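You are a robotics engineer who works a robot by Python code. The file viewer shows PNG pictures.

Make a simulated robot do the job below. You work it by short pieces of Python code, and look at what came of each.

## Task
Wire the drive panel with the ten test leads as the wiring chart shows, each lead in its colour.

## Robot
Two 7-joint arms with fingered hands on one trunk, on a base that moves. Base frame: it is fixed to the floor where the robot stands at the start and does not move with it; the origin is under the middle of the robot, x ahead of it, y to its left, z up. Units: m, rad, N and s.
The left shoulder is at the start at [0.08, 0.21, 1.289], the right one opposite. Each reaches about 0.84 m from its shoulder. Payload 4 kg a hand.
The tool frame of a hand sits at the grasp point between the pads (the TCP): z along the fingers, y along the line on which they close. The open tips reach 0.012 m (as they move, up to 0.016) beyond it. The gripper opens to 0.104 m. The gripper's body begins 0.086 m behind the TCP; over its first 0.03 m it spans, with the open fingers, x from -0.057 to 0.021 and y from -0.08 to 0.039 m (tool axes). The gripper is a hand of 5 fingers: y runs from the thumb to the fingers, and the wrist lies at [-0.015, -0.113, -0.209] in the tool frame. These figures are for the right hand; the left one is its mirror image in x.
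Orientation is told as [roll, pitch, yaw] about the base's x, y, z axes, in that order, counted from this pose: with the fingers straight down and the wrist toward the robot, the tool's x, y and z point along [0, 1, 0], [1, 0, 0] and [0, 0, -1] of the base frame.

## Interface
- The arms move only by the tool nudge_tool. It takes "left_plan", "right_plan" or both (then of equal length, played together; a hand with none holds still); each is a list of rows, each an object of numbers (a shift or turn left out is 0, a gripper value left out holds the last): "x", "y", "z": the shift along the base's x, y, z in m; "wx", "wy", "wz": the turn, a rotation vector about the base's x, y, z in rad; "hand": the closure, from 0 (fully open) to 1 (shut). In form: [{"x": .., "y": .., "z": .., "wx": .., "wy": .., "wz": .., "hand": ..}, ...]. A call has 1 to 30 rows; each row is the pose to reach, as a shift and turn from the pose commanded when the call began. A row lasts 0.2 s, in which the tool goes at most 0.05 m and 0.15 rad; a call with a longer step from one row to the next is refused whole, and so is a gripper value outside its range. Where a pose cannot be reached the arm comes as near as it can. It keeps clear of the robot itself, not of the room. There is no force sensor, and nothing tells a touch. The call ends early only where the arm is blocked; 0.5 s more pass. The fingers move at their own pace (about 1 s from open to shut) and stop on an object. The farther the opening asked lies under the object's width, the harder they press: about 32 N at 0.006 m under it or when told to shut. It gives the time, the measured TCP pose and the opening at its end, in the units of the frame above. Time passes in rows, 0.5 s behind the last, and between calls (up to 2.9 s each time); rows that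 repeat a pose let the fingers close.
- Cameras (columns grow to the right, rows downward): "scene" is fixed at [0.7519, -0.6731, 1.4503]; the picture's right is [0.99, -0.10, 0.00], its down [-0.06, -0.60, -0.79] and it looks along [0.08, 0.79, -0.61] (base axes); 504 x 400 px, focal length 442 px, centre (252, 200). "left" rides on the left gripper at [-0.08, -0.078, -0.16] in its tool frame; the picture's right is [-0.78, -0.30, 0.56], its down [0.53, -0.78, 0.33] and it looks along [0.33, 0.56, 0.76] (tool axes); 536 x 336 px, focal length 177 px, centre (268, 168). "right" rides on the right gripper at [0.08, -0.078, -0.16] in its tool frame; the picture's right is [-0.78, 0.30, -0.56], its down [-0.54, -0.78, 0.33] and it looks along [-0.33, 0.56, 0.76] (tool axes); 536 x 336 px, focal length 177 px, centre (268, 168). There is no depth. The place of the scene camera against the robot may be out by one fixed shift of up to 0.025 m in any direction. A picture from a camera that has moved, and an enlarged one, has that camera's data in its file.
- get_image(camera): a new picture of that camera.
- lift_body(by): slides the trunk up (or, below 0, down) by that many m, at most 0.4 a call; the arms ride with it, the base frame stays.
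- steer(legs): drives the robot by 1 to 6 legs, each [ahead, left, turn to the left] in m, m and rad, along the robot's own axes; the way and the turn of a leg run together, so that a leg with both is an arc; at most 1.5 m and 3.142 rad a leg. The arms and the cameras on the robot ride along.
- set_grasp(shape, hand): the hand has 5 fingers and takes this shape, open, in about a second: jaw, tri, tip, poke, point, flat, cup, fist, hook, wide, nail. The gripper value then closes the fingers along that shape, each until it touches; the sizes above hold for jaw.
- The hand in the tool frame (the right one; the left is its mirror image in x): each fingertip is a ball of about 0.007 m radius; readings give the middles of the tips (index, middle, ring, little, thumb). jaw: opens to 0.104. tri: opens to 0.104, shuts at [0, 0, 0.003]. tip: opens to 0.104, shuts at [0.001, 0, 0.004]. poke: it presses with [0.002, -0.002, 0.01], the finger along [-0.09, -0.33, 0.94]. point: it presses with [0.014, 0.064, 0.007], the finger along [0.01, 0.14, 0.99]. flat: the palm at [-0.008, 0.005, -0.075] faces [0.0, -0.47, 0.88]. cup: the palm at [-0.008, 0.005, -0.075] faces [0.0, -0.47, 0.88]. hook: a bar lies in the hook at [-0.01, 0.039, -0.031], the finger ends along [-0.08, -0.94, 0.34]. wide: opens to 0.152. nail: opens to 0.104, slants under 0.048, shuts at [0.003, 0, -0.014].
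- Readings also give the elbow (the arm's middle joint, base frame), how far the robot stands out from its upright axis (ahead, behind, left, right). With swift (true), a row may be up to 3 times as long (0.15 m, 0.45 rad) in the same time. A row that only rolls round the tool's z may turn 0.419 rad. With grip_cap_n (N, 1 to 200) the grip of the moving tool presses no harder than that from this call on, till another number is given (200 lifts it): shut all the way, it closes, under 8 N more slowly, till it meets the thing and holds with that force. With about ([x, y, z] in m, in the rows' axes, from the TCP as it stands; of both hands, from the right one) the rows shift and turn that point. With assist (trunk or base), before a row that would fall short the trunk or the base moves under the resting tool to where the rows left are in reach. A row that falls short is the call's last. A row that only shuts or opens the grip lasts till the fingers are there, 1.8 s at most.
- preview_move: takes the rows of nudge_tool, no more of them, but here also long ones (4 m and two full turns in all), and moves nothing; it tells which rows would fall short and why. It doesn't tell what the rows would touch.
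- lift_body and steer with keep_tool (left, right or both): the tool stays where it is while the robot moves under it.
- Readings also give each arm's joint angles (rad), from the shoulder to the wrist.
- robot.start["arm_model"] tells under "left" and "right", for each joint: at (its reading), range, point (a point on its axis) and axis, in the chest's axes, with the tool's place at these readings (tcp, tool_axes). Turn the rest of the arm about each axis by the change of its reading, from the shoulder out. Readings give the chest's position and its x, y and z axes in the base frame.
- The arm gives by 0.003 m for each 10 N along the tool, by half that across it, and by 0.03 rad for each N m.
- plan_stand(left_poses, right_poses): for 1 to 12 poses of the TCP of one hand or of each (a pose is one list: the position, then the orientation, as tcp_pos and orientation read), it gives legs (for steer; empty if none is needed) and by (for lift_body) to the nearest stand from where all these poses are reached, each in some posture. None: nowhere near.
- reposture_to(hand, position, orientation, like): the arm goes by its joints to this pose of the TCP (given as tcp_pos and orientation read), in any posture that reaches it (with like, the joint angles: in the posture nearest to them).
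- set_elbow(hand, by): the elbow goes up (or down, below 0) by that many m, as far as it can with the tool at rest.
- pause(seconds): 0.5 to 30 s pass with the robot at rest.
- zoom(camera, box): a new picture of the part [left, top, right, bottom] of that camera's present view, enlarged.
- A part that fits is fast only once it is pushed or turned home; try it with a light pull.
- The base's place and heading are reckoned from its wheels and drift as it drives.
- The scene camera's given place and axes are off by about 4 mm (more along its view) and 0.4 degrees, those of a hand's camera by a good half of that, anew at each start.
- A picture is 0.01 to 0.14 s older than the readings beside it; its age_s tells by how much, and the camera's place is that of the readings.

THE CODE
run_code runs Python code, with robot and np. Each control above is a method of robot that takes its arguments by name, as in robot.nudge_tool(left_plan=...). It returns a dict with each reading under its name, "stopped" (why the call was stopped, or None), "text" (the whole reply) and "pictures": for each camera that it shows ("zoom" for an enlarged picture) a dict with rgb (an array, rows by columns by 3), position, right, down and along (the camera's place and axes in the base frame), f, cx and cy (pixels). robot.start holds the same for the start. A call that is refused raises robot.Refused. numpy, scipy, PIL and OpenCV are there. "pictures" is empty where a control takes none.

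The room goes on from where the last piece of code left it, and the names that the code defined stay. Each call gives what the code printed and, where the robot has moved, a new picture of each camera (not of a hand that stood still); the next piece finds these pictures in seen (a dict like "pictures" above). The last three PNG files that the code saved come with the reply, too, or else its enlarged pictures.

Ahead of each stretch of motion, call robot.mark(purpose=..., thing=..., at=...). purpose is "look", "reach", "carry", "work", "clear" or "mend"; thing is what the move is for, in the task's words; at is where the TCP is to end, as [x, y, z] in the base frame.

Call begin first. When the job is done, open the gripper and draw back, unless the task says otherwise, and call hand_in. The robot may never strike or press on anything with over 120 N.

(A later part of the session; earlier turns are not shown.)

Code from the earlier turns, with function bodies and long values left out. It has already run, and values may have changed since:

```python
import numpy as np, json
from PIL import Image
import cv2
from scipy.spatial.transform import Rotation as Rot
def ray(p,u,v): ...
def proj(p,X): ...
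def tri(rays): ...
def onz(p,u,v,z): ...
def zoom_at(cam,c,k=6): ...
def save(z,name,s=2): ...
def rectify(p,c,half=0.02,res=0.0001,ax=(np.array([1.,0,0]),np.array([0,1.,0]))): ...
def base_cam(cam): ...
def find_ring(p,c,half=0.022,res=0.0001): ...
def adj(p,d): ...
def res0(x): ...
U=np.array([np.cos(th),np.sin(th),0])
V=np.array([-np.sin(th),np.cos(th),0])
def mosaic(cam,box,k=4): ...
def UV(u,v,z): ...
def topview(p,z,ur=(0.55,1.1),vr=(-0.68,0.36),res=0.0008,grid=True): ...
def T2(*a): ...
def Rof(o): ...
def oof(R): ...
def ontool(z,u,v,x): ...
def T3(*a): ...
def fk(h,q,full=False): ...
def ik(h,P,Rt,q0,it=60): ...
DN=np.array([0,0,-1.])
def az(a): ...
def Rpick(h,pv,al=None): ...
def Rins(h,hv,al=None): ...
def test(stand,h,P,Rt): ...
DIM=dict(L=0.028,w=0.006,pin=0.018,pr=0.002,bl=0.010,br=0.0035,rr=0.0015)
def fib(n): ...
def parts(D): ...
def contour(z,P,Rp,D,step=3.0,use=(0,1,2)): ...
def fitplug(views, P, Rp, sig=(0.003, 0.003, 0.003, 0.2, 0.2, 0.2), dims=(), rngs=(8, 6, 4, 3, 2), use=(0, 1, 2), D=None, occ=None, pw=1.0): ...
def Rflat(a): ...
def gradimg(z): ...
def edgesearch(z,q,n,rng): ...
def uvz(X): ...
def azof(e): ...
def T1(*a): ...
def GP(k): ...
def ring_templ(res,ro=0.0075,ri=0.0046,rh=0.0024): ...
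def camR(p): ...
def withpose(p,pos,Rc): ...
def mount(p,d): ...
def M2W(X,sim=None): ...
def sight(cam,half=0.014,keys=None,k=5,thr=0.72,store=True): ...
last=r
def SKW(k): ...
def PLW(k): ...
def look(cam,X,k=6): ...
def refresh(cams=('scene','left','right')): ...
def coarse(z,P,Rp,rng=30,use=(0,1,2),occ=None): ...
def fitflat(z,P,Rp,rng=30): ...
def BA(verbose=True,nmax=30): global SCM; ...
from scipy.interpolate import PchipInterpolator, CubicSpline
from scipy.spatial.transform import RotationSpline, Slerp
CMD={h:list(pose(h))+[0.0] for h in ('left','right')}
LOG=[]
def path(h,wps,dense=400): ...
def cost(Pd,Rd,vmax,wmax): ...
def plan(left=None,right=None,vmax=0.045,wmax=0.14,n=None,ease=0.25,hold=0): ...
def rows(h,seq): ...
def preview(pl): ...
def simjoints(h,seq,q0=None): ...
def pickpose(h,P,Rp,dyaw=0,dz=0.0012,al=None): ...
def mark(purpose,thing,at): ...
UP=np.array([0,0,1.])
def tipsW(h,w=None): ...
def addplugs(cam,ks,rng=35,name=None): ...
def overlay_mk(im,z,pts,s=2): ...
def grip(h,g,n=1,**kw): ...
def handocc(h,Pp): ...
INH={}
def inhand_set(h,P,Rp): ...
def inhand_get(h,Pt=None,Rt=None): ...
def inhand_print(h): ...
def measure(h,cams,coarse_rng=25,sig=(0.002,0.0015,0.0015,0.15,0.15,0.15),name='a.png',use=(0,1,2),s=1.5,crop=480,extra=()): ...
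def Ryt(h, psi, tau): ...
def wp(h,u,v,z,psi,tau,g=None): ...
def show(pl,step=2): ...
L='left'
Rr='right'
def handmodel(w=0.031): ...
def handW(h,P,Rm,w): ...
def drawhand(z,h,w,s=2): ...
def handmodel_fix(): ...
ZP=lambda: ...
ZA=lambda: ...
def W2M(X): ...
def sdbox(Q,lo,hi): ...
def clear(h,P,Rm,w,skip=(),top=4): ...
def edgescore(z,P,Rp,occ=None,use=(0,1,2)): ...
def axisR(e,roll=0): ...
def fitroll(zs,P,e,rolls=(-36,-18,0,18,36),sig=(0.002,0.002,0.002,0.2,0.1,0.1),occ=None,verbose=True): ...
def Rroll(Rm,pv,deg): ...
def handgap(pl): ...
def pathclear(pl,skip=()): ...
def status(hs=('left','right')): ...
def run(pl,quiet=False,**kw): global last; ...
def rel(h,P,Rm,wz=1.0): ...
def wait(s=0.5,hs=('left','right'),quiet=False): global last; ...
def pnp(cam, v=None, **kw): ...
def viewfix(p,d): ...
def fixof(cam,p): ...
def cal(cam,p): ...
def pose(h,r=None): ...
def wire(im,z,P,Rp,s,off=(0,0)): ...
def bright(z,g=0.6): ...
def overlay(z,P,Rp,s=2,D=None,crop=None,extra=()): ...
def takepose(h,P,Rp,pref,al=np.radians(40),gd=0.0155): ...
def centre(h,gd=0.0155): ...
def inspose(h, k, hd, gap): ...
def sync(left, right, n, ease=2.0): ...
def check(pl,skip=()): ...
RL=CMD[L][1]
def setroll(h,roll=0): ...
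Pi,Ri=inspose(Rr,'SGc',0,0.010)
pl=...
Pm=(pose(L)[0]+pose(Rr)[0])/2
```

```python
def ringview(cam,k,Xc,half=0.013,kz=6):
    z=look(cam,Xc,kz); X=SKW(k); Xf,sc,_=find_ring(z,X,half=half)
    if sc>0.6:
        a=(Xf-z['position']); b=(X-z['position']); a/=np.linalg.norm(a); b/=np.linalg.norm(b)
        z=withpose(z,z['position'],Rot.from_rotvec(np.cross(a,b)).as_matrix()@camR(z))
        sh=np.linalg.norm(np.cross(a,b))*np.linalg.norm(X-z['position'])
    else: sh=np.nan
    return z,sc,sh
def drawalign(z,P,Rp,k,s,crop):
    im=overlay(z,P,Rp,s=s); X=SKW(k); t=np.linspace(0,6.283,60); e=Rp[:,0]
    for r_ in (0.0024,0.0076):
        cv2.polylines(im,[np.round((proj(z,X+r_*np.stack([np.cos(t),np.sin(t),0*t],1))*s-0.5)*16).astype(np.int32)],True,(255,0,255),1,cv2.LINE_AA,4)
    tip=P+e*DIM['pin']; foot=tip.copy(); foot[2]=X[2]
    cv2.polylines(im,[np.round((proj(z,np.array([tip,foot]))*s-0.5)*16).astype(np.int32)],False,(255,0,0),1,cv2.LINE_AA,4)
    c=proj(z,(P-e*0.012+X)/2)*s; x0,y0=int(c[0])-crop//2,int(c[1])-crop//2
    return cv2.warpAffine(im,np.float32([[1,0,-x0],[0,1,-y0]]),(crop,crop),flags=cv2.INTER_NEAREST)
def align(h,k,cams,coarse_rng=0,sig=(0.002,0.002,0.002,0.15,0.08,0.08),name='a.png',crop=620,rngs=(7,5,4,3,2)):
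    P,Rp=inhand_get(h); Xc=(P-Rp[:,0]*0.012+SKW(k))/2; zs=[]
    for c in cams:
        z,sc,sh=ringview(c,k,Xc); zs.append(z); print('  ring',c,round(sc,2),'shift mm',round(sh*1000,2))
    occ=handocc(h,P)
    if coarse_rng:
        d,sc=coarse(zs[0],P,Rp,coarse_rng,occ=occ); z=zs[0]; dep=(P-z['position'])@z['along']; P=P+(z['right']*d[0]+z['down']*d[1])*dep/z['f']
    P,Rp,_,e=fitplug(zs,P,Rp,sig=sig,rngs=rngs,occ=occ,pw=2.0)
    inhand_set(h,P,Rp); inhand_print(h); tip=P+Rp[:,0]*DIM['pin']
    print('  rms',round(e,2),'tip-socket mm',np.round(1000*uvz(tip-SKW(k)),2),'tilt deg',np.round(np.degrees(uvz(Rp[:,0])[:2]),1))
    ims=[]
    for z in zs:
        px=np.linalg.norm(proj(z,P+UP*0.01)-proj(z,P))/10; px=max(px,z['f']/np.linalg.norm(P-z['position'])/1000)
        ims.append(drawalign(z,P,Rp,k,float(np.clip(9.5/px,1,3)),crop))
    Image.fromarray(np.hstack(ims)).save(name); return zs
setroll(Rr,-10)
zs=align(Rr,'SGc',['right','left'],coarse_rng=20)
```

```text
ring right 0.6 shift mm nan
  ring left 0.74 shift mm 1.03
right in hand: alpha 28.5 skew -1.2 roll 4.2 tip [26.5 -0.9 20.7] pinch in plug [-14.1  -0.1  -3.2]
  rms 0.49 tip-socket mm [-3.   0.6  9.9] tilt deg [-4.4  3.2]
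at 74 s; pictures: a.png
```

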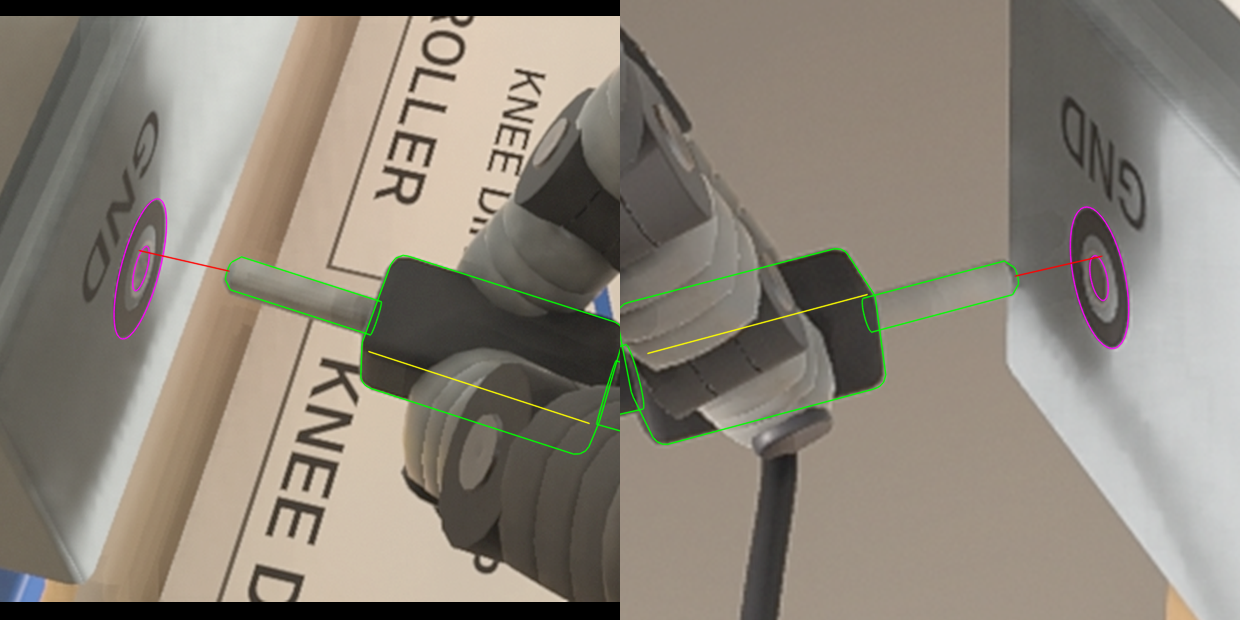

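```python
def correct(h,k,gap,rot=1.0):
    # commanded pose that stands the measured pin upright over the socket
    P,Rp=inhand_get(h); Pt,Rt=pose(h); e=Rp[:,0]; dR=Rot.from_rotvec(np.cross(e,DN)*rot).as_matrix(); tip=P+e*DIM['pin']
    Pn=SKW(k)+UP*gap+dR@(Pt-tip)
    return CMD[h][0]+(Pn-Pt),dR@CMD[h][1]
Pc,Rc=correct(Rr,'SGc',0.003); print(clear(Rr,Pc-UP*0.019,Rc,0.006))
pl=sync(left=[(UV(0.85,-0.405,0.898),RL)],right=[(Pc,Rc)],n=4,ease=1); print(handgap(pl))
run(pl); pnp(L); pnp(Rr)
zs=align(Rr,'SGc',['right','left'],coarse_rng=12)
```

```text
[(6.4, 'blocks', 'thumb tip'), (7.9, 'blocks', 'index tip'), (12.5, 'blocks', 'index mid'), (13.6, 'blocks', 'thumb prox')]
0.046
left uvz [ 0.8485 -0.405   0.8991] err mm [-1.5  0.   1.1] (read [-0.5 -1.4  0.7] ) mrad [3. 1. 5.] w 0.0042 q [-0.09  0.61 -0.73  1.36  0.57 -0.8  -1.36] elb [ 0.53 -0.05  0.95]
right uvz [ 0.8644 -0.5365  0.879 ] err mm [-4.5  0.   0.9] (read [-1.2 -0.7  0.5] ) mrad [ 4. -1.  0.] w 0.002 q [ 1.01  0.38 -0.66  1.42  1.32 -1.18 -2.46] elb [ 0.41 -0.56  0.93]
t 75.2 chest z 1.2099 stopped None
left 15 mean off mm [-0.35  1.71] score 0.93
  pnp left 14 [ 0.3 -1.8  0.   0.3 -0.9 -1.7] px 0.03
right 2 mean off mm [-3.6 -0.8] score 0.86
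  pnp right 1 [ 3.1 -0.4  0.3 -0.1 -0.1  0.1] px 0.01
  ring right 0.49 shift mm nan
  ring left 0.73 shift mm 0.35
right in hand: alpha 29.1 skew -2.3 roll 4.9 tip [26.5 -1.5 20.6] pinch in plug [-14.1  -0.1  -2.8]
  rms 0.42 tip-socket mm [-1.1 -1.   4.1] tilt deg [ 0.8 -0.9]
at 75 s; pictures: scene, right, left, a.png
```

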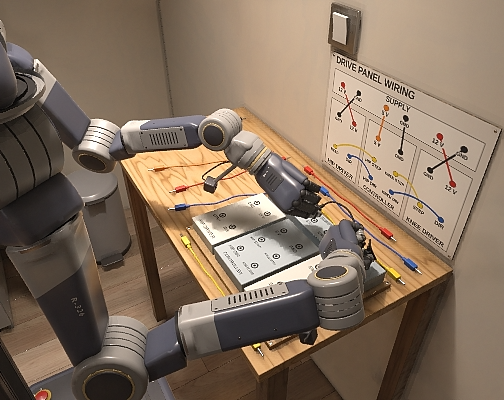

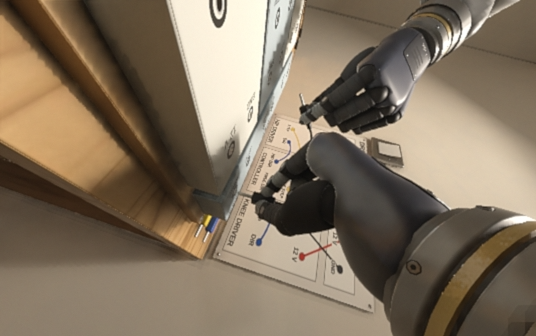

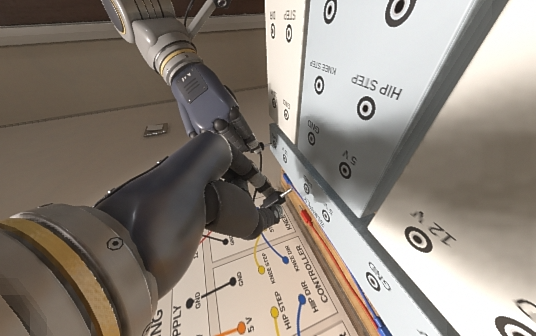

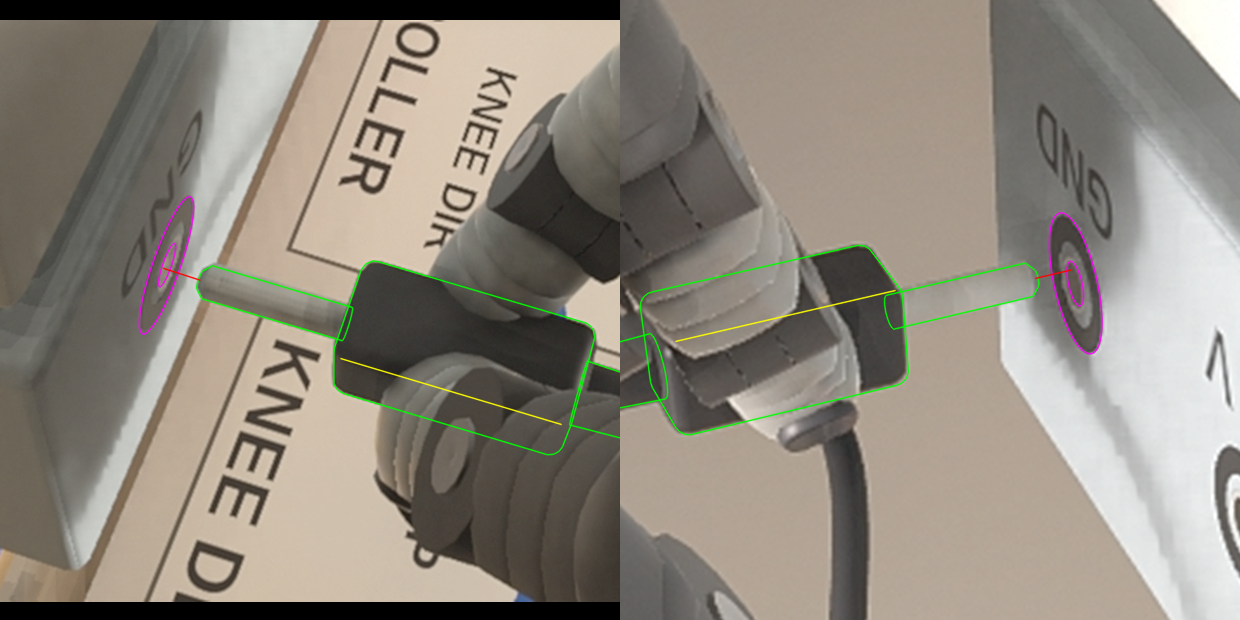

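```python
mark('work','black test lead',pose(Rr)[0]-UP*0.02)
Pc,Rc=correct(Rr,'SGc',0.002,rot=0)
run({Rr:[(Pc,Rc,1.0),(Pc-UP*0.002,Rc,1.0),(Pc-UP*0.0045,Rc,1.0),(Pc-UP*0.007,Rc,1.0)]}); pnp(L)
print(last['right_fingertips'])
zs=align(Rr,'SGc',['right','left'],coarse_rng=12)
```

```text
right uvz [ 0.8665 -0.5358  0.871 ] err mm [-3.6 -0.2  2. ] (read [-1.2 -0.2  0.1] ) mrad [ 3. -2.  2.] w 0.002 q [ 1.01  0.37 -0.66  1.4   1.33 -1.17 -2.49] elb [ 0.41 -0.55  0.92]
t 76.2 chest z 1.21 stopped None
left 15 mean off mm [-0.33  1.68] score 0.94
  pnp left 15 [ 0.3 -1.8 -0.   0.5 -0.7 -1.3] px 0.04
[[0.0017, 0.0078, 0.0038], [-0.0072, -0.0034, -0.0536], [-0.0253, -0.0055, -0.0613], [-0.0369, -0.0069, -0.0669], [0.0, -0.0088, 0.0031]]
  ring right 0.39 shift mm nan
  ring left 0.83 shift mm 0.14
right in hand: alpha 29.7 skew -3.2 roll 5.7 tip [25.6 -1.7 21. ] pinch in plug [-13.9  -0.2  -3. ]
  rms 0.36 tip-socket mm [-0.9  1.1 -3.5] tilt deg [ 1.5 -1.9]
at 76 s; pictures: scene, right, a.png
```

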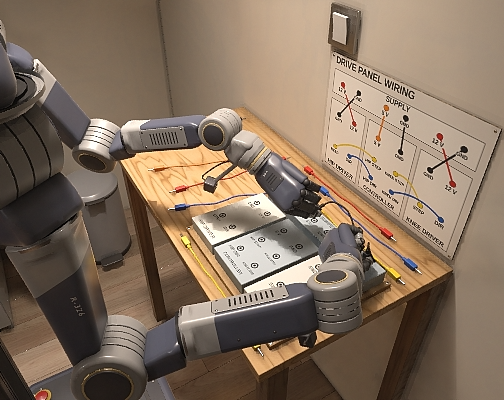

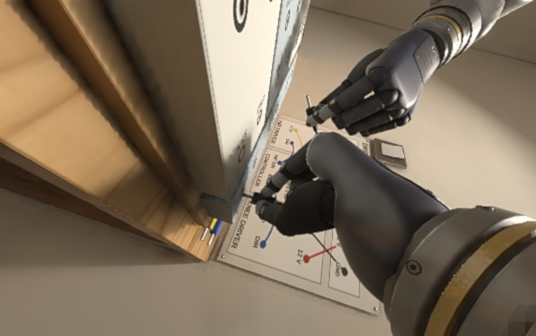

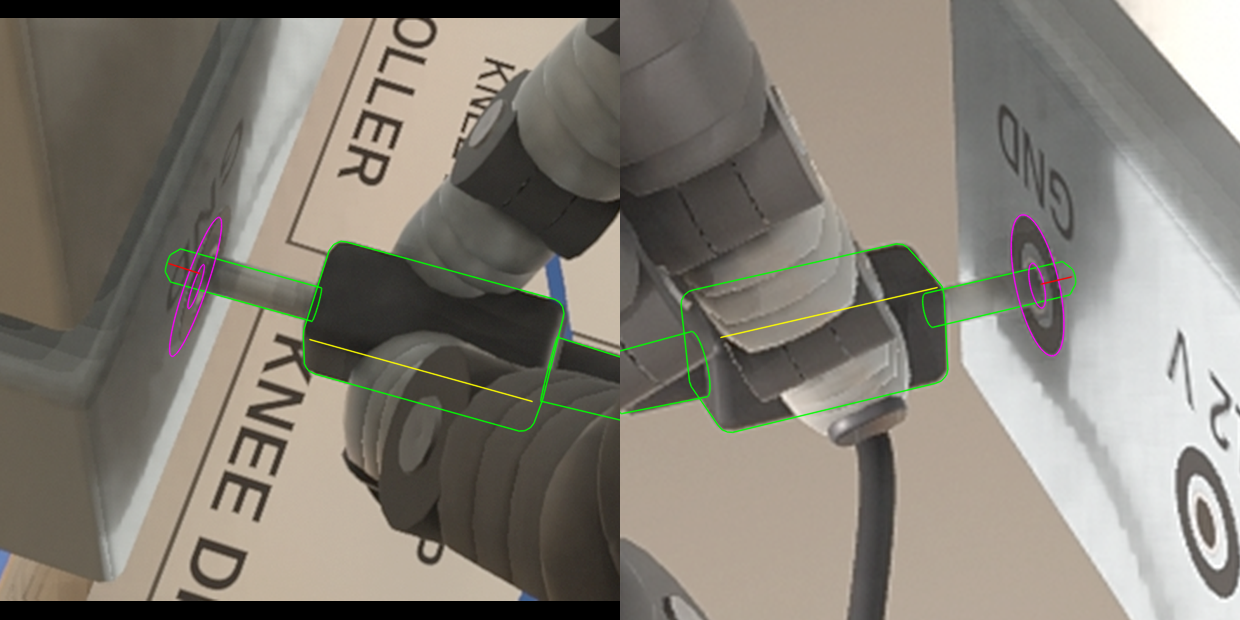

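```python
Pc,Rc,_=CMD[Rr]
run({Rr:[(Pc-UP*d,Rc,1.0) for d in (0.004,0.008,0.012,0.015)]}); pnp(L)
print(last['right_fingertips'])
zs=align(Rr,'SGc',['left','right'],coarse_rng=25)
```

```text
right uvz [ 0.8674 -0.5357  0.8559] err mm [-2.7 -0.1  1.9] (read [-1.  -0.6  1.3] ) mrad [ 3.  2. -2.] w 0.002 q [ 1.03  0.37 -0.7   1.36  1.35 -1.14 -2.53] elb [ 0.41 -0.56  0.93]
t 77.4 chest z 1.2096 stopped None
left 14 mean off mm [-0.33  1.64] score 0.94
  pnp left 14 [ 0.3 -1.7  0.   0.5 -0.8 -1.4] px 0.03
[[0.0019, 0.0065, 0.0039], [-0.0072, -0.0034, -0.0536], [-0.0253, -0.0055, -0.0613], [-0.0369, -0.0069, -0.0669], [0.0, -0.0088, 0.0031]]
  ring left 0.41 shift mm nan
  ring right 0.23 shift mm nan
right in hand: alpha 31.9 skew -0.9 roll 3.3 tip [17.7  1.7 25.2] pinch in plug [-9.3 -2.7 -9.7]
  rms 0.23 tip-socket mm [  7.3   4.6 -13.7] tilt deg [3.5 0.5]
at 77 s; pictures: scene, right, a.png
```

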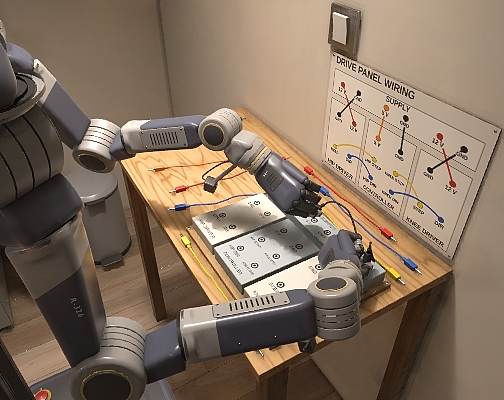

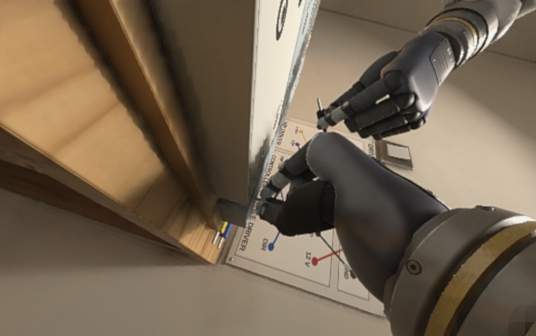

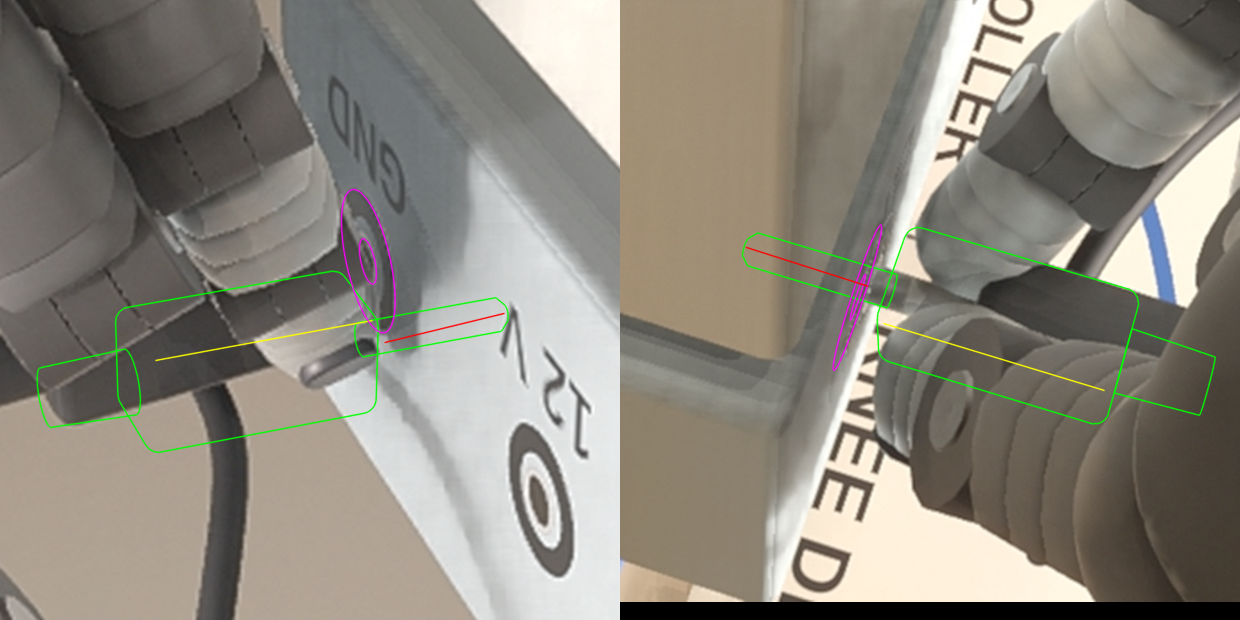

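```python
X=SKW('SGc')+UP*0.022
z1=look('left',X,6); z2=look('right',X,6); z3=look('scene',X,6)
def standing(k,depth,roll=0): return SKW(k)+UP*(DIM['pin']-depth),axisR(DN,roll)
Image.fromarray(overlay(z1,*standing('SGc',0.005))).save('a.png');Image.fromarray(overlay(z2,*standing('SGc',0.005))).save('b.png');Image.fromarray(overlay(z3,None,None)).save('c.png')
```

```text
at 77 s; pictures: a.png, b.png, c.png
```

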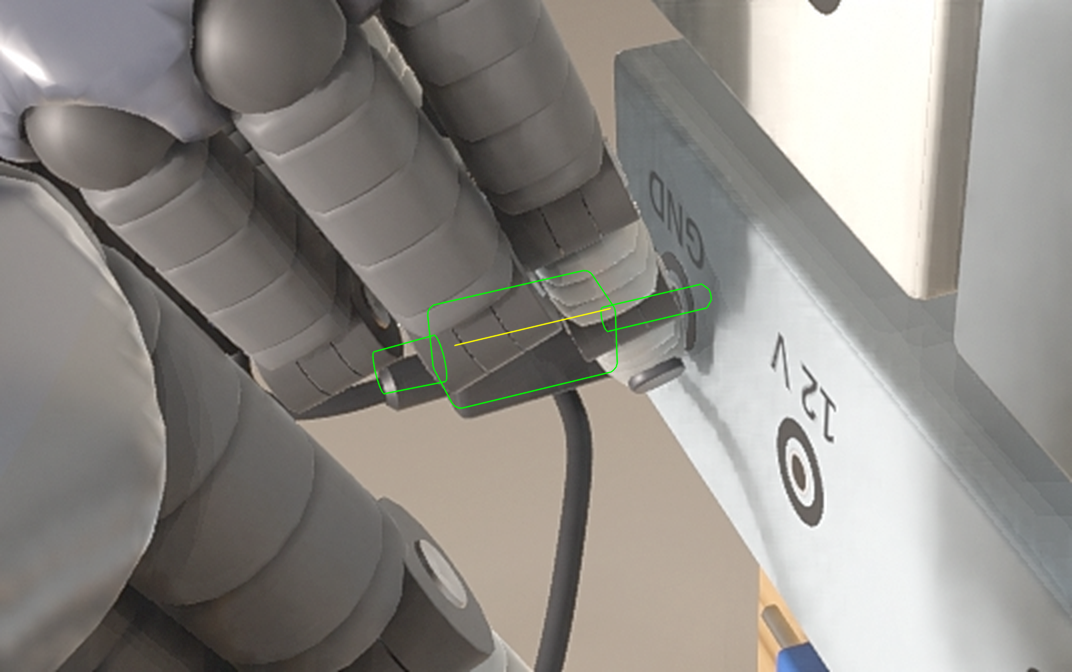

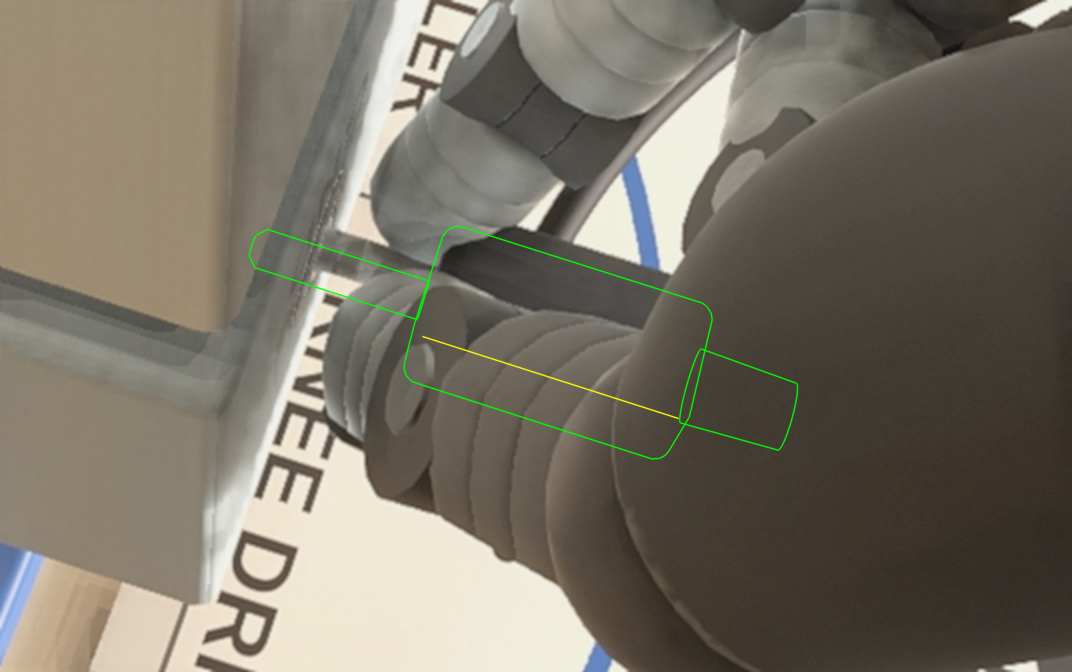

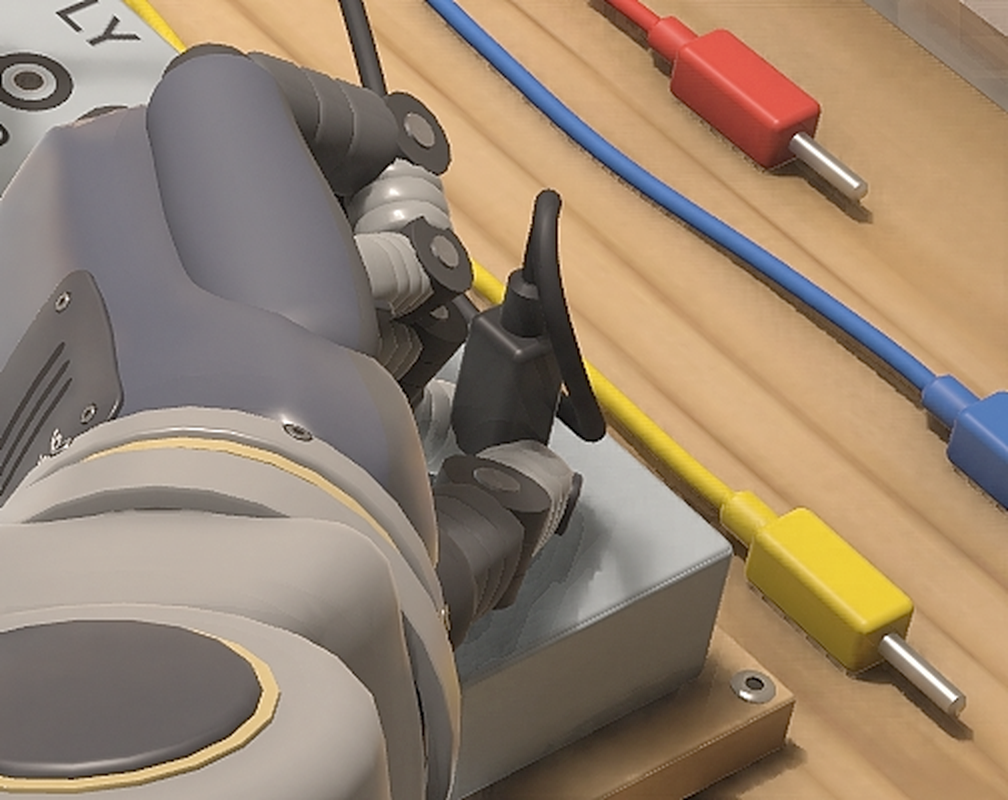

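```python
def tipgap(h): 
    f=np.array(last[h+'_fingertips']); return round(float(np.linalg.norm(f[0]-f[4]))*1000,1),f[0].tolist(),f[4].tolist(),last[h+'_gripper_width']
PtL=pose(L)[0]
ims=[np.hstack([overlay(look('left',PtL),None,None,s=1.3,crop=420,extra=[PtL]),overlay(look('right',PtL),None,None,s=2.5,crop=420,extra=[PtL])])]
print(tipgap(L))
grip(L,1.0,n=5,grip_cap_n=8); print(tipgap(L)); wait(0.5,quiet=True); print(tipgap(L))
ims.append(np.hstack([overlay(look('left',PtL),None,None,s=1.3,crop=420,extra=[PtL]),overlay(look('right',PtL),None,None,s=2.5,crop=420,extra=[PtL])]))
Image.fromarray(np.vstack(ims)).save('a.png')
```

```text
(21.2, [-0.0009, 0.0084, 0.0046], [0.0, -0.0128, 0.004], 0.0019)
left uvz [ 0.8488 -0.405   0.8995] err mm [-1.2  0.   1.5] (read [-0.3 -1.3  1. ] ) mrad [3. 1. 5.] w 0.0033 q [-0.09  0.61 -0.73  1.36  0.57 -0.8  -1.36] elb [ 0.53 -0.05  0.95]
t 78.4 chest z 1.2097 stopped None
(21.3, [-0.0018, 0.008, 0.0042], [-0.0002, -0.0132, 0.0029], 0.0033)
(21.3, [-0.0018, 0.008, 0.0042], [-0.0002, -0.0132, 0.0029], 0.0033)
at 79 s; pictures: scene, a.png
```

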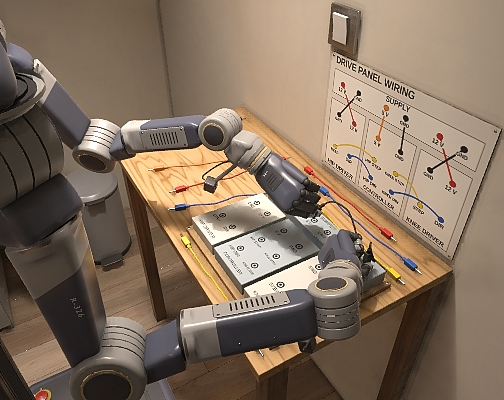

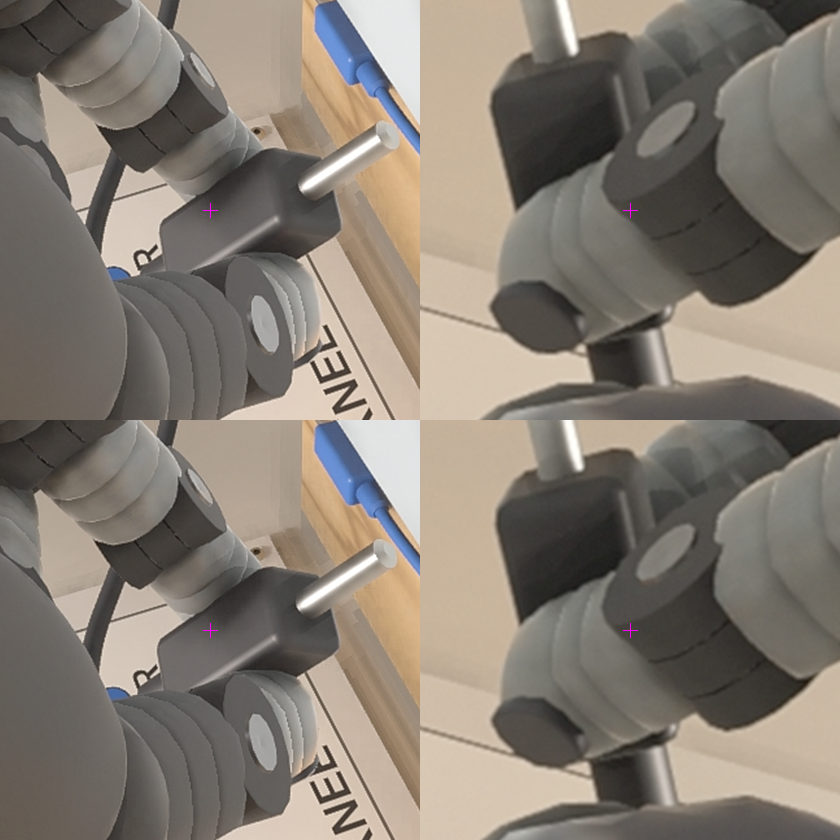

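```python
print(last['left_fingertips']); print(last['right_fingertips'])
for cm,r in LOG: print(r['t'],'L',round(cm['left'][2],2),r['left_gripper_width'],np.round(np.array(r['left_fingertips'])[[0,4,1]]*1000,1).tolist(),'| R',round(cm['right'][2],2),r['right_gripper_width'],np.round(np.array(r['right_fingertips'])[[0,4,1]]*1000,1).tolist())
pnp(L); pnp(Rr)
z1=look('left',PtL); z2=look('right',PtL); z3=look('scene',PtL)
save(z1,'a.png');save(z2,'b.png');save(z3,'c.png')
```

```text
[[-0.0018, 0.008, 0.0042], [0.0088, -0.0019, -0.058], [0.0254, -0.0041, -0.0644], [0.0368, -0.0055, -0.0698], [-0.0002, -0.0132, 0.0029]]
[[0.0019, 0.0065, 0.0039], [-0.0072, -0.0034, -0.0536], [-0.0253, -0.0055, -0.0613], [-0.0369, -0.0069, -0.0669], [0.0, -0.0088, 0.0031]]
10.8 L 0.7 0.0311 [[-0.2, 23.3, 4.2], [-0.1, -23.2, 2.6], [8.7, -3.8, -47.9]] | R 0.68 0.0315 [[-0.1, 24.2, 4.0], [0.3, -24.1, 3.1], [-8.8, -3.9, -46.7]]
12.3 L 0.74 0.0264 [[-0.1, 19.3, 4.0], [-0.8, -19.5, 2.7], [8.7, -3.8, -47.9]] | R 0.68 0.0315 [[-0.1, 24.2, 4.0], [0.3, -24.1, 3.1], [-8.8, -3.9, -46.7]]
13.0 L 1.0 0.0083 [[-1.4, 11.2, 4.8], [-1.7, -15.0, 4.8], [8.7, -3.8, -47.9]] | R 0.68 0.0315 [[-0.1, 24.2, 4.0], [0.3, -24.1, 3.1], [-8.8, -3.9, -46.7]]
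14.2 L 1.0 0.006 [[-0.6, 9.6, 3.8], [-1.4, -12.2, 2.9], [8.7, -3.0, -54.5]] | R 0.68 0.0315 [[-0.1, 24.2, 4.0], [0.3, -24.1, 3.1], [-8.8, -3.9, -46.7]]
20.7 L 1.0 0.0058 [[-3.7, -8.0, -1.8], [-15.8, 12.2, -6.5], [8.1, -1.6, -59.8]] | R 0.68 0.0315 [[-0.1, 24.2, 4.0], [0.3, -24.1, 3.1], [-8.8, -3.9, -46.7]]
24.7 L 0.68 0.0305 [[-0.4, 23.3, 4.1], [-0.1, -25.3, 2.5], [8.7, -2.4, -46.6]] | R 0.68 0.0316 [[-0.1, 24.2, 4.0], [0.3, -24.1, 3.1], [-8.8, -3.9, -46.7]]
26.2 L 0.68 0.0305 [[-0.4, 23.3, 4.1], [-0.1, -25.3, 2.5], [8.7, -2.4, -46.6]] | R 0.7 0.0313 [[-0.5, 22.7, 4.8], [1.1, -23.7, 3.2], [-8.8, -3.9, -46.7]]
26.9 L 0.68 0.0305 [[-0.4, 23.3, 4.1], [-0.1, -25.3, 2.5], [8.7, -2.4, -46.6]] | R 1.0 0.0142 [[0.8, 16.5, 4.8], [1.5, -17.8, 3.6], [-8.8, -3.9, -46.7]]
43.0 L 0.68 0.0305 [[-0.4, 23.3, 4.1], [-0.1, -25.3, 2.5], [8.7, -2.4, -46.6]] | R 1.0 0.0093 [[1.0, 8.2, 3.3], [1.6, -9.0, 1.8], [-8.3, -2.1, -59.0]]
48.4 L 0.68 0.0305 [[-0.4, 23.3, 4.1], [-0.1, -25.3, 2.5], [8.7, -2.4, -46.6]] | R 1.0 0.0022 [[2.2, 7.5, 4.2], [0.9, -9.0, 2.9], [-7.2, -3.4, -53.6]]
52.7 L 0.7 0.0297 [[-0.4, 23.3, 4.1], [0.5, -24.1, 3.2], [8.7, -2.4, -46.6]] | R 1.0 0.0022 [[2.2, 7.5, 4.2], [0.9, -9.0, 2.9], [-7.2, -3.4, -53.6]]
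55.0 L 1.0 0.0057 [[-1.8, 9.2, 5.0], [-0.3, -12.9, 3.0], [8.7, -3.0, -52.0]] | R 1.0 0.0022 [[2.2, 7.5, 4.2], [0.9, -9.0, 2.9], [-7.2, -3.4, -53.6]]
59.9 L 1.0 0.0038 [[-1.8, 9.2, 5.0], [1.2, -13.4, 3.5], [9.0, -3.3, -54.3]] | R 1.0 0.002 [[1.7, 7.8, 3.8], [0.9, -9.0, 2.9], [-7.2, -3.4, -53.6]]
75.2 L 1.0 0.0042 [[-1.8, 9.2, 5.0], [-0.1, -12.6, 2.9], [9.0, -3.3, -54.3]] | R 1.0 0.002 [[1.7, 7.8, 3.8], [0.9, -9.0, 2.9], [-7.2, -3.4, -53.6]]
76.2 L 1.0 0.0042 [[-1.8, 9.2, 5.0], [-0.1, -12.6, 2.9], [9.0, -3.3, -54.3]] | R 1.0 0.002 [[1.7, 7.8, 3.8], [0.0, -8.8, 3.1], [-7.2, -3.4, -53.6]]
77.4 L 1.0 0.0019 [[-0.9, 8.4, 4.6], [0.0, -12.8, 4.0], [9.0, -3.3, -54.3]] | R 1.0 0.002 [[1.9, 6.5, 3.9], [0.0, -8.8, 3.1], [-7.2, -3.4, -53.6]]
78.4 L 1.0 0.0033 [[-1.8, 8.0, 4.2], [-0.2, -13.2, 2.9], [8.8, -1.9, -58.0]] | R 1.0 0.002 [[1.9, 6.5, 3.9], [0.0, -8.8, 3.1], [-7.2, -3.4, -53.6]]
left 14 mean off mm [0.06 0.11] score 0.94
  pnp left 14 [ 0.3 -1.9 -0.   0.3 -0.7 -1.6] px 0.04
  pnp right 0 [0. 0. 0. 0. 0. 0.] px None
at 79 s; pictures: a.png, b.png, c.png
```

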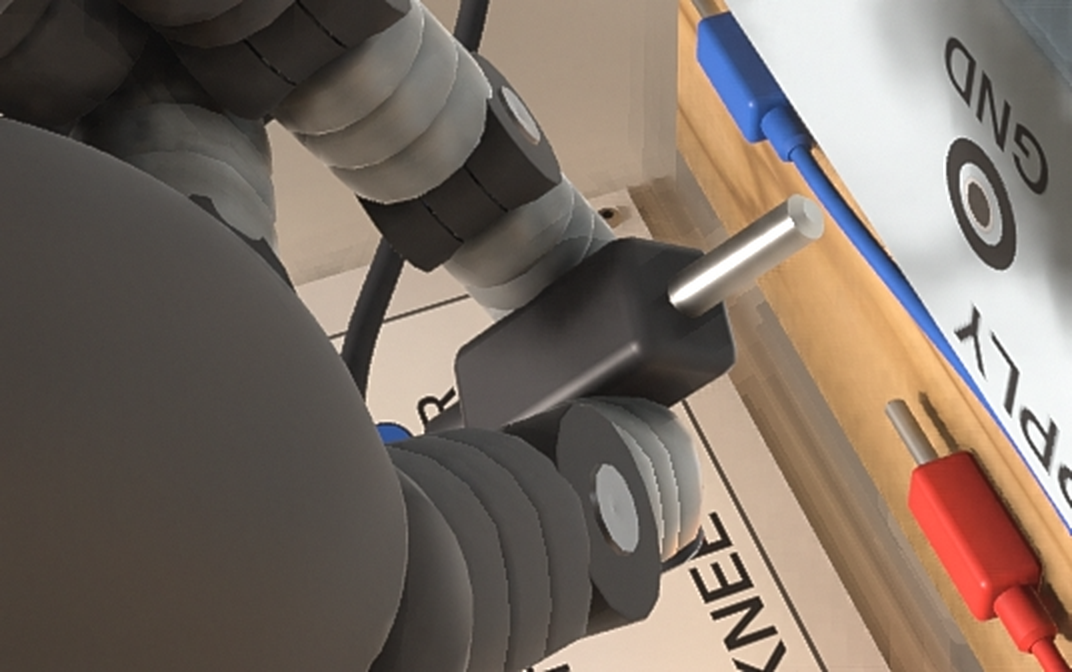

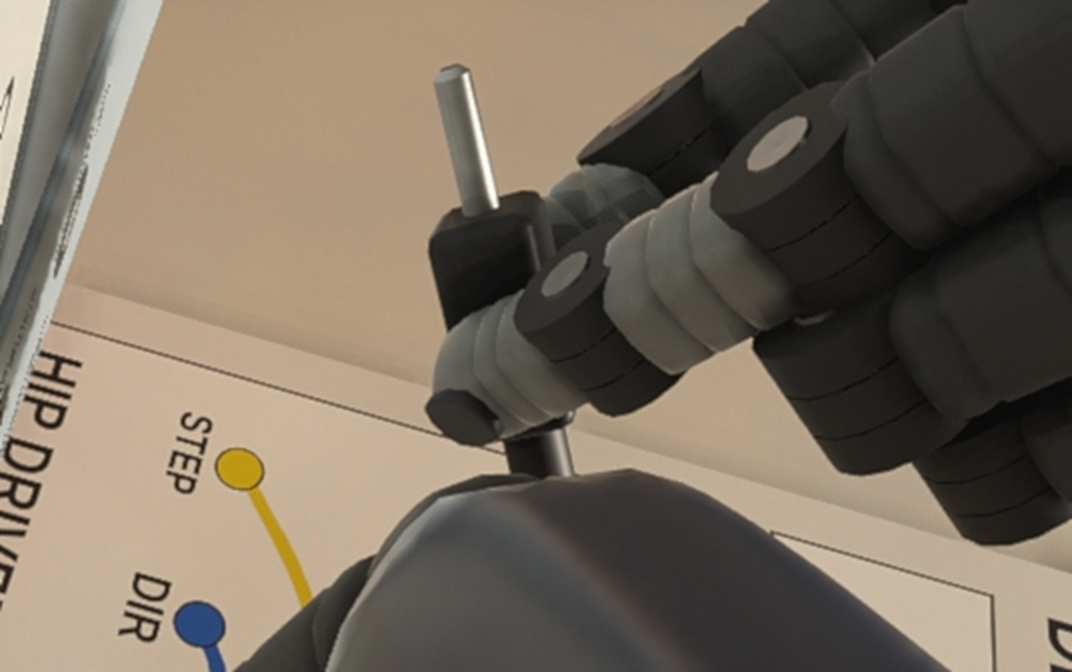

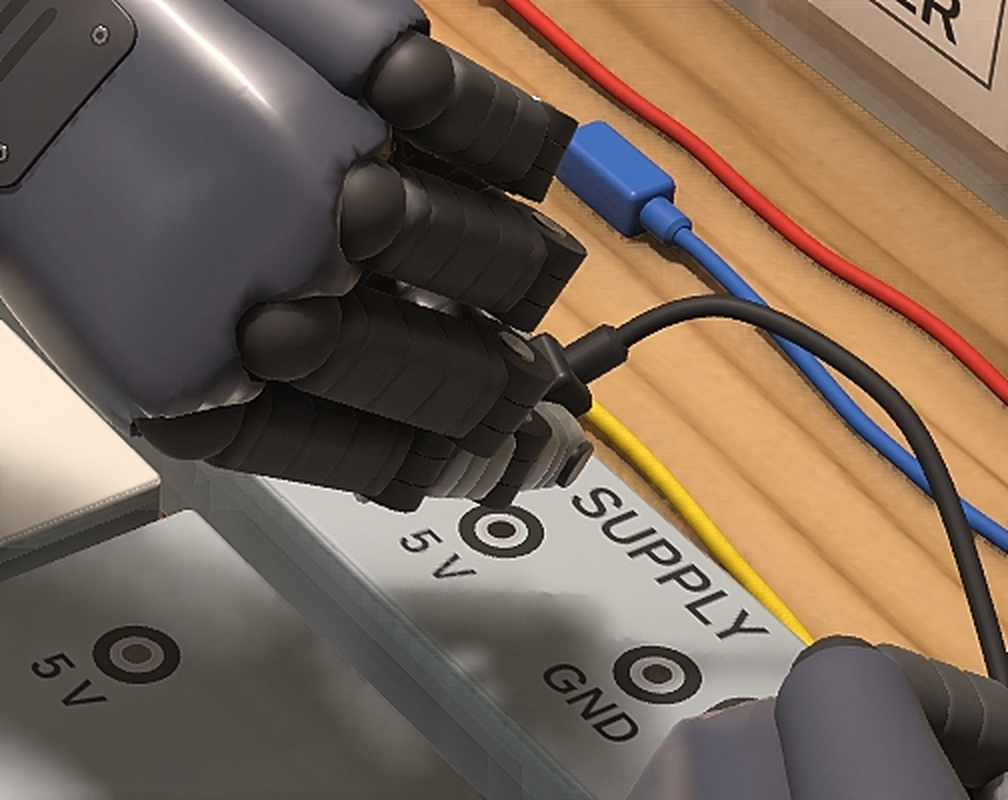

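```python
Rc=CMD[Rr][1]; Pnow=CMD[Rr][0]+UV(-0.001,-0.0003,0.0008)
tcur=Pnow+Rc@np.array([0.001,0,0.0035]); tgt=SKW('SGc')+UV(0.001,0,0.0123+0.018); d=tgt-tcur; print(np.round(1000*uvz(d),1))
Pc=CMD[Rr][0]; mark('mend','black test lead',Pc+d)
run({Rr:[(Pc,Rc,0.81),(Pc,Rc,0.81),(Pc+d*0.35,Rc,0.81),(Pc+d*0.75,Rc,0.81),(Pc+d,Rc,0.81)]},grip_cap_n=10); print(tipgap(Rr))
pnp(L)
P,Rp=standing('SGc',0.004); inhand_set(Rr,P,Rp); setroll(Rr,0)
zs=align(Rr,'SGc',['right','left'],coarse_rng=25)
save(look('scene',X),'b.png')
```

```text
[ 3.1 -2.1 20.1]
right uvz [ 0.8701 -0.5386  0.875 ] err mm [-3.1 -0.9  0.9] (read [-0.2  0.   2.5] ) mrad [ 3.  1. -0.] w 0.0189 q [ 1.02  0.4  -0.69  1.4   1.34 -1.16 -2.47] elb [ 0.41 -0.56  0.93]
t 81.2 chest z 1.2097 stopped None
(35.3, [-0.0007, 0.0172, 0.0039], [0.0006, -0.018, 0.0024], 0.0189)
left 15 mean off mm [-0.01 -0.1 ] score 0.93
  pnp left 15 [ 0.3 -1.8 -0.   0.2 -0.7 -1.7] px 0.04
  ring right 0.18 shift mm nan
  ring left 0.82 shift mm 0.18
right in hand: alpha 26.5 skew -4.6 roll 5.4 tip [33.3  0.8 21.2] pinch in plug [-21.4  -4.1  -1.7]
  rms 0.34 tip-socket mm [-0.9  1.  -6.4] tilt deg [-1.9 -3.2]
at 81 s; pictures: scene, right, a.png, b.png
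```

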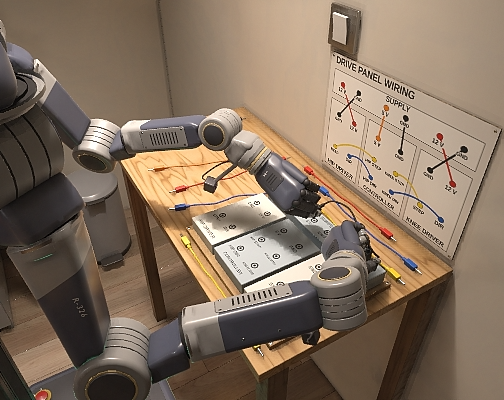

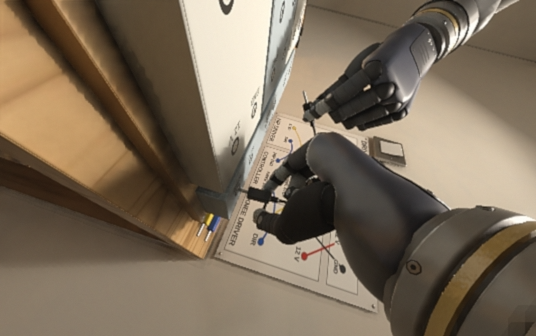

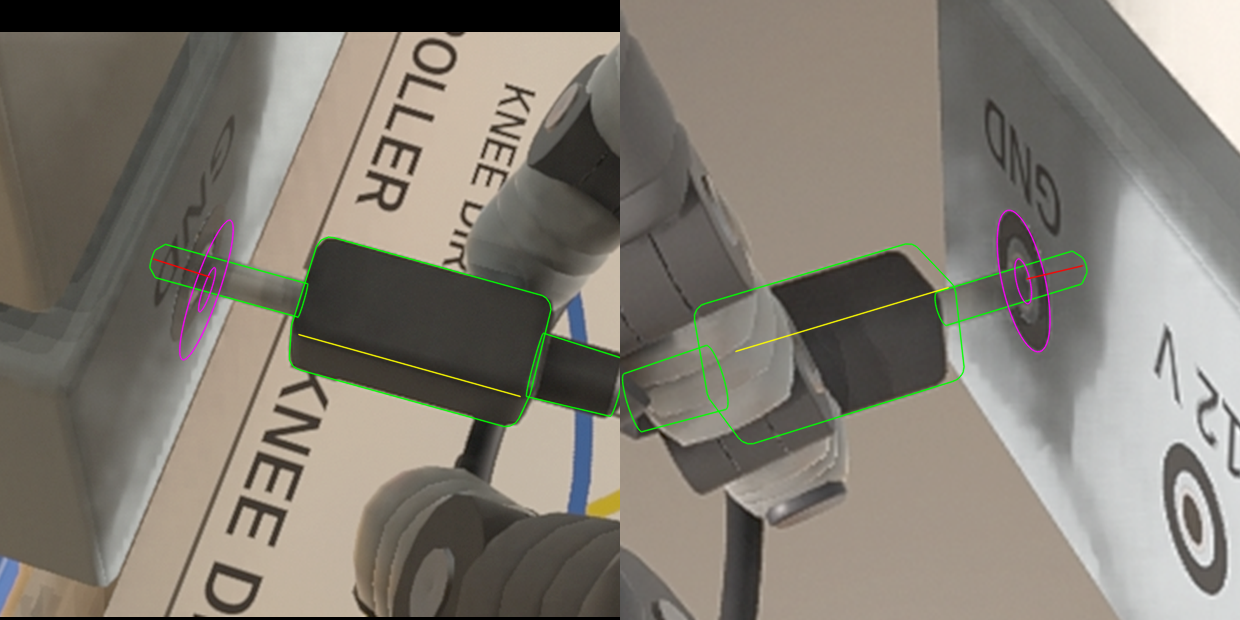

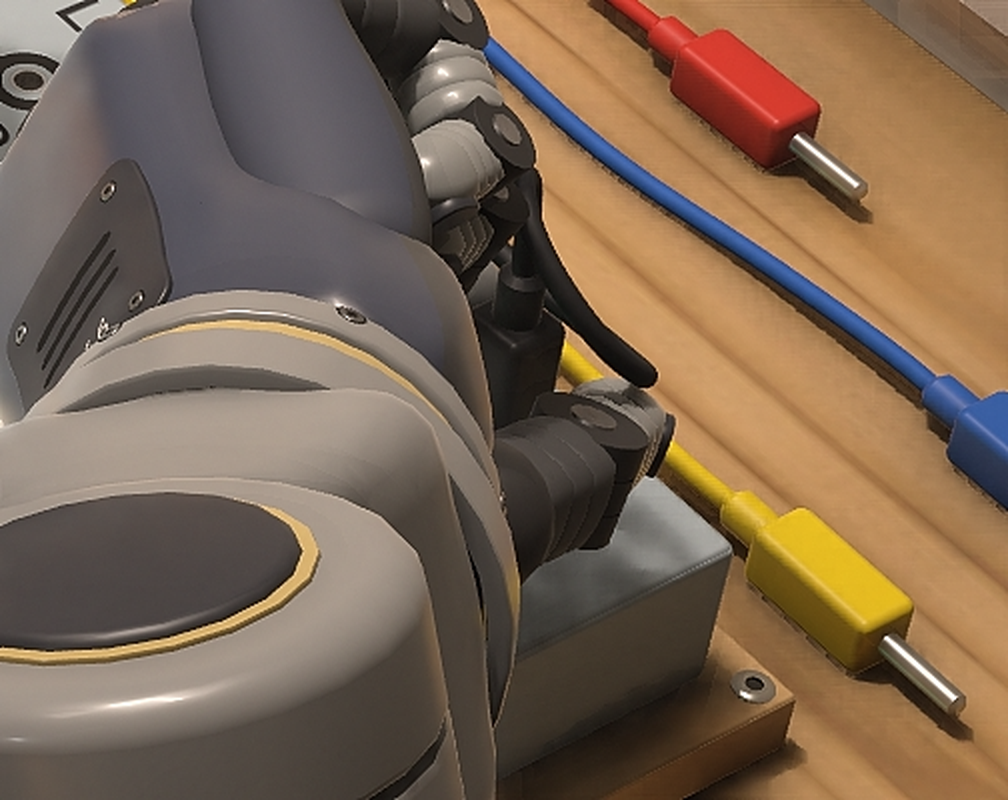

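```python
d=UV(0.001,0.0033,-0.0015); Pc=CMD[Rr][0]+d
run({Rr:[(Pc,Rc,0.81),(Pc,Rc,0.84),(Pc,Rc,1.0)]},grip_cap_n=10); print(tipgap(Rr))
wait(1.0,[Rr]); print(tipgap(Rr),last['right_fingertips'][1])
z1=look('left',X,6); z2=look('right',X,6)
Image.fromarray(overlay(z1,*standing('SGc',0.005))).save('a.png');Image.fromarray(overlay(z2,None,None)).save('b.png')
```

```text
right uvz [ 0.8717 -0.5352  0.8741] err mm [-2.5 -0.8  1.5] (read [-1.   0.1  0.9] ) mrad [ 3.  1. -0.] w 0.0132 q [ 1.02  0.4  -0.7   1.4   1.34 -1.14 -2.47] elb [ 0.41 -0.56  0.93]
t 82.4 chest z 1.2097 stopped None
(22.8, [0.0021, 0.0104, 0.0037], [0.0005, -0.0123, 0.0028], 0.0132)
right uvz [ 0.8717 -0.5355  0.8739] err mm [-2.5 -1.1  1.3] (read [-1.  -0.1  0.7] ) mrad [ 2.  1. -0.] w 0.0132 q [ 1.02  0.4  -0.7   1.4   1.34 -1.14 -2.47] elb [ 0.41 -0.56  0.93]
t 83.4 chest z 1.2097 stopped None
(22.2, [0.001, 0.0099, 0.0033], [0.0005, -0.0123, 0.0028], 0.0132) [-0.0088, -0.0023, -0.0578]
at 83 s; pictures: scene, right, a.png, b.png
```

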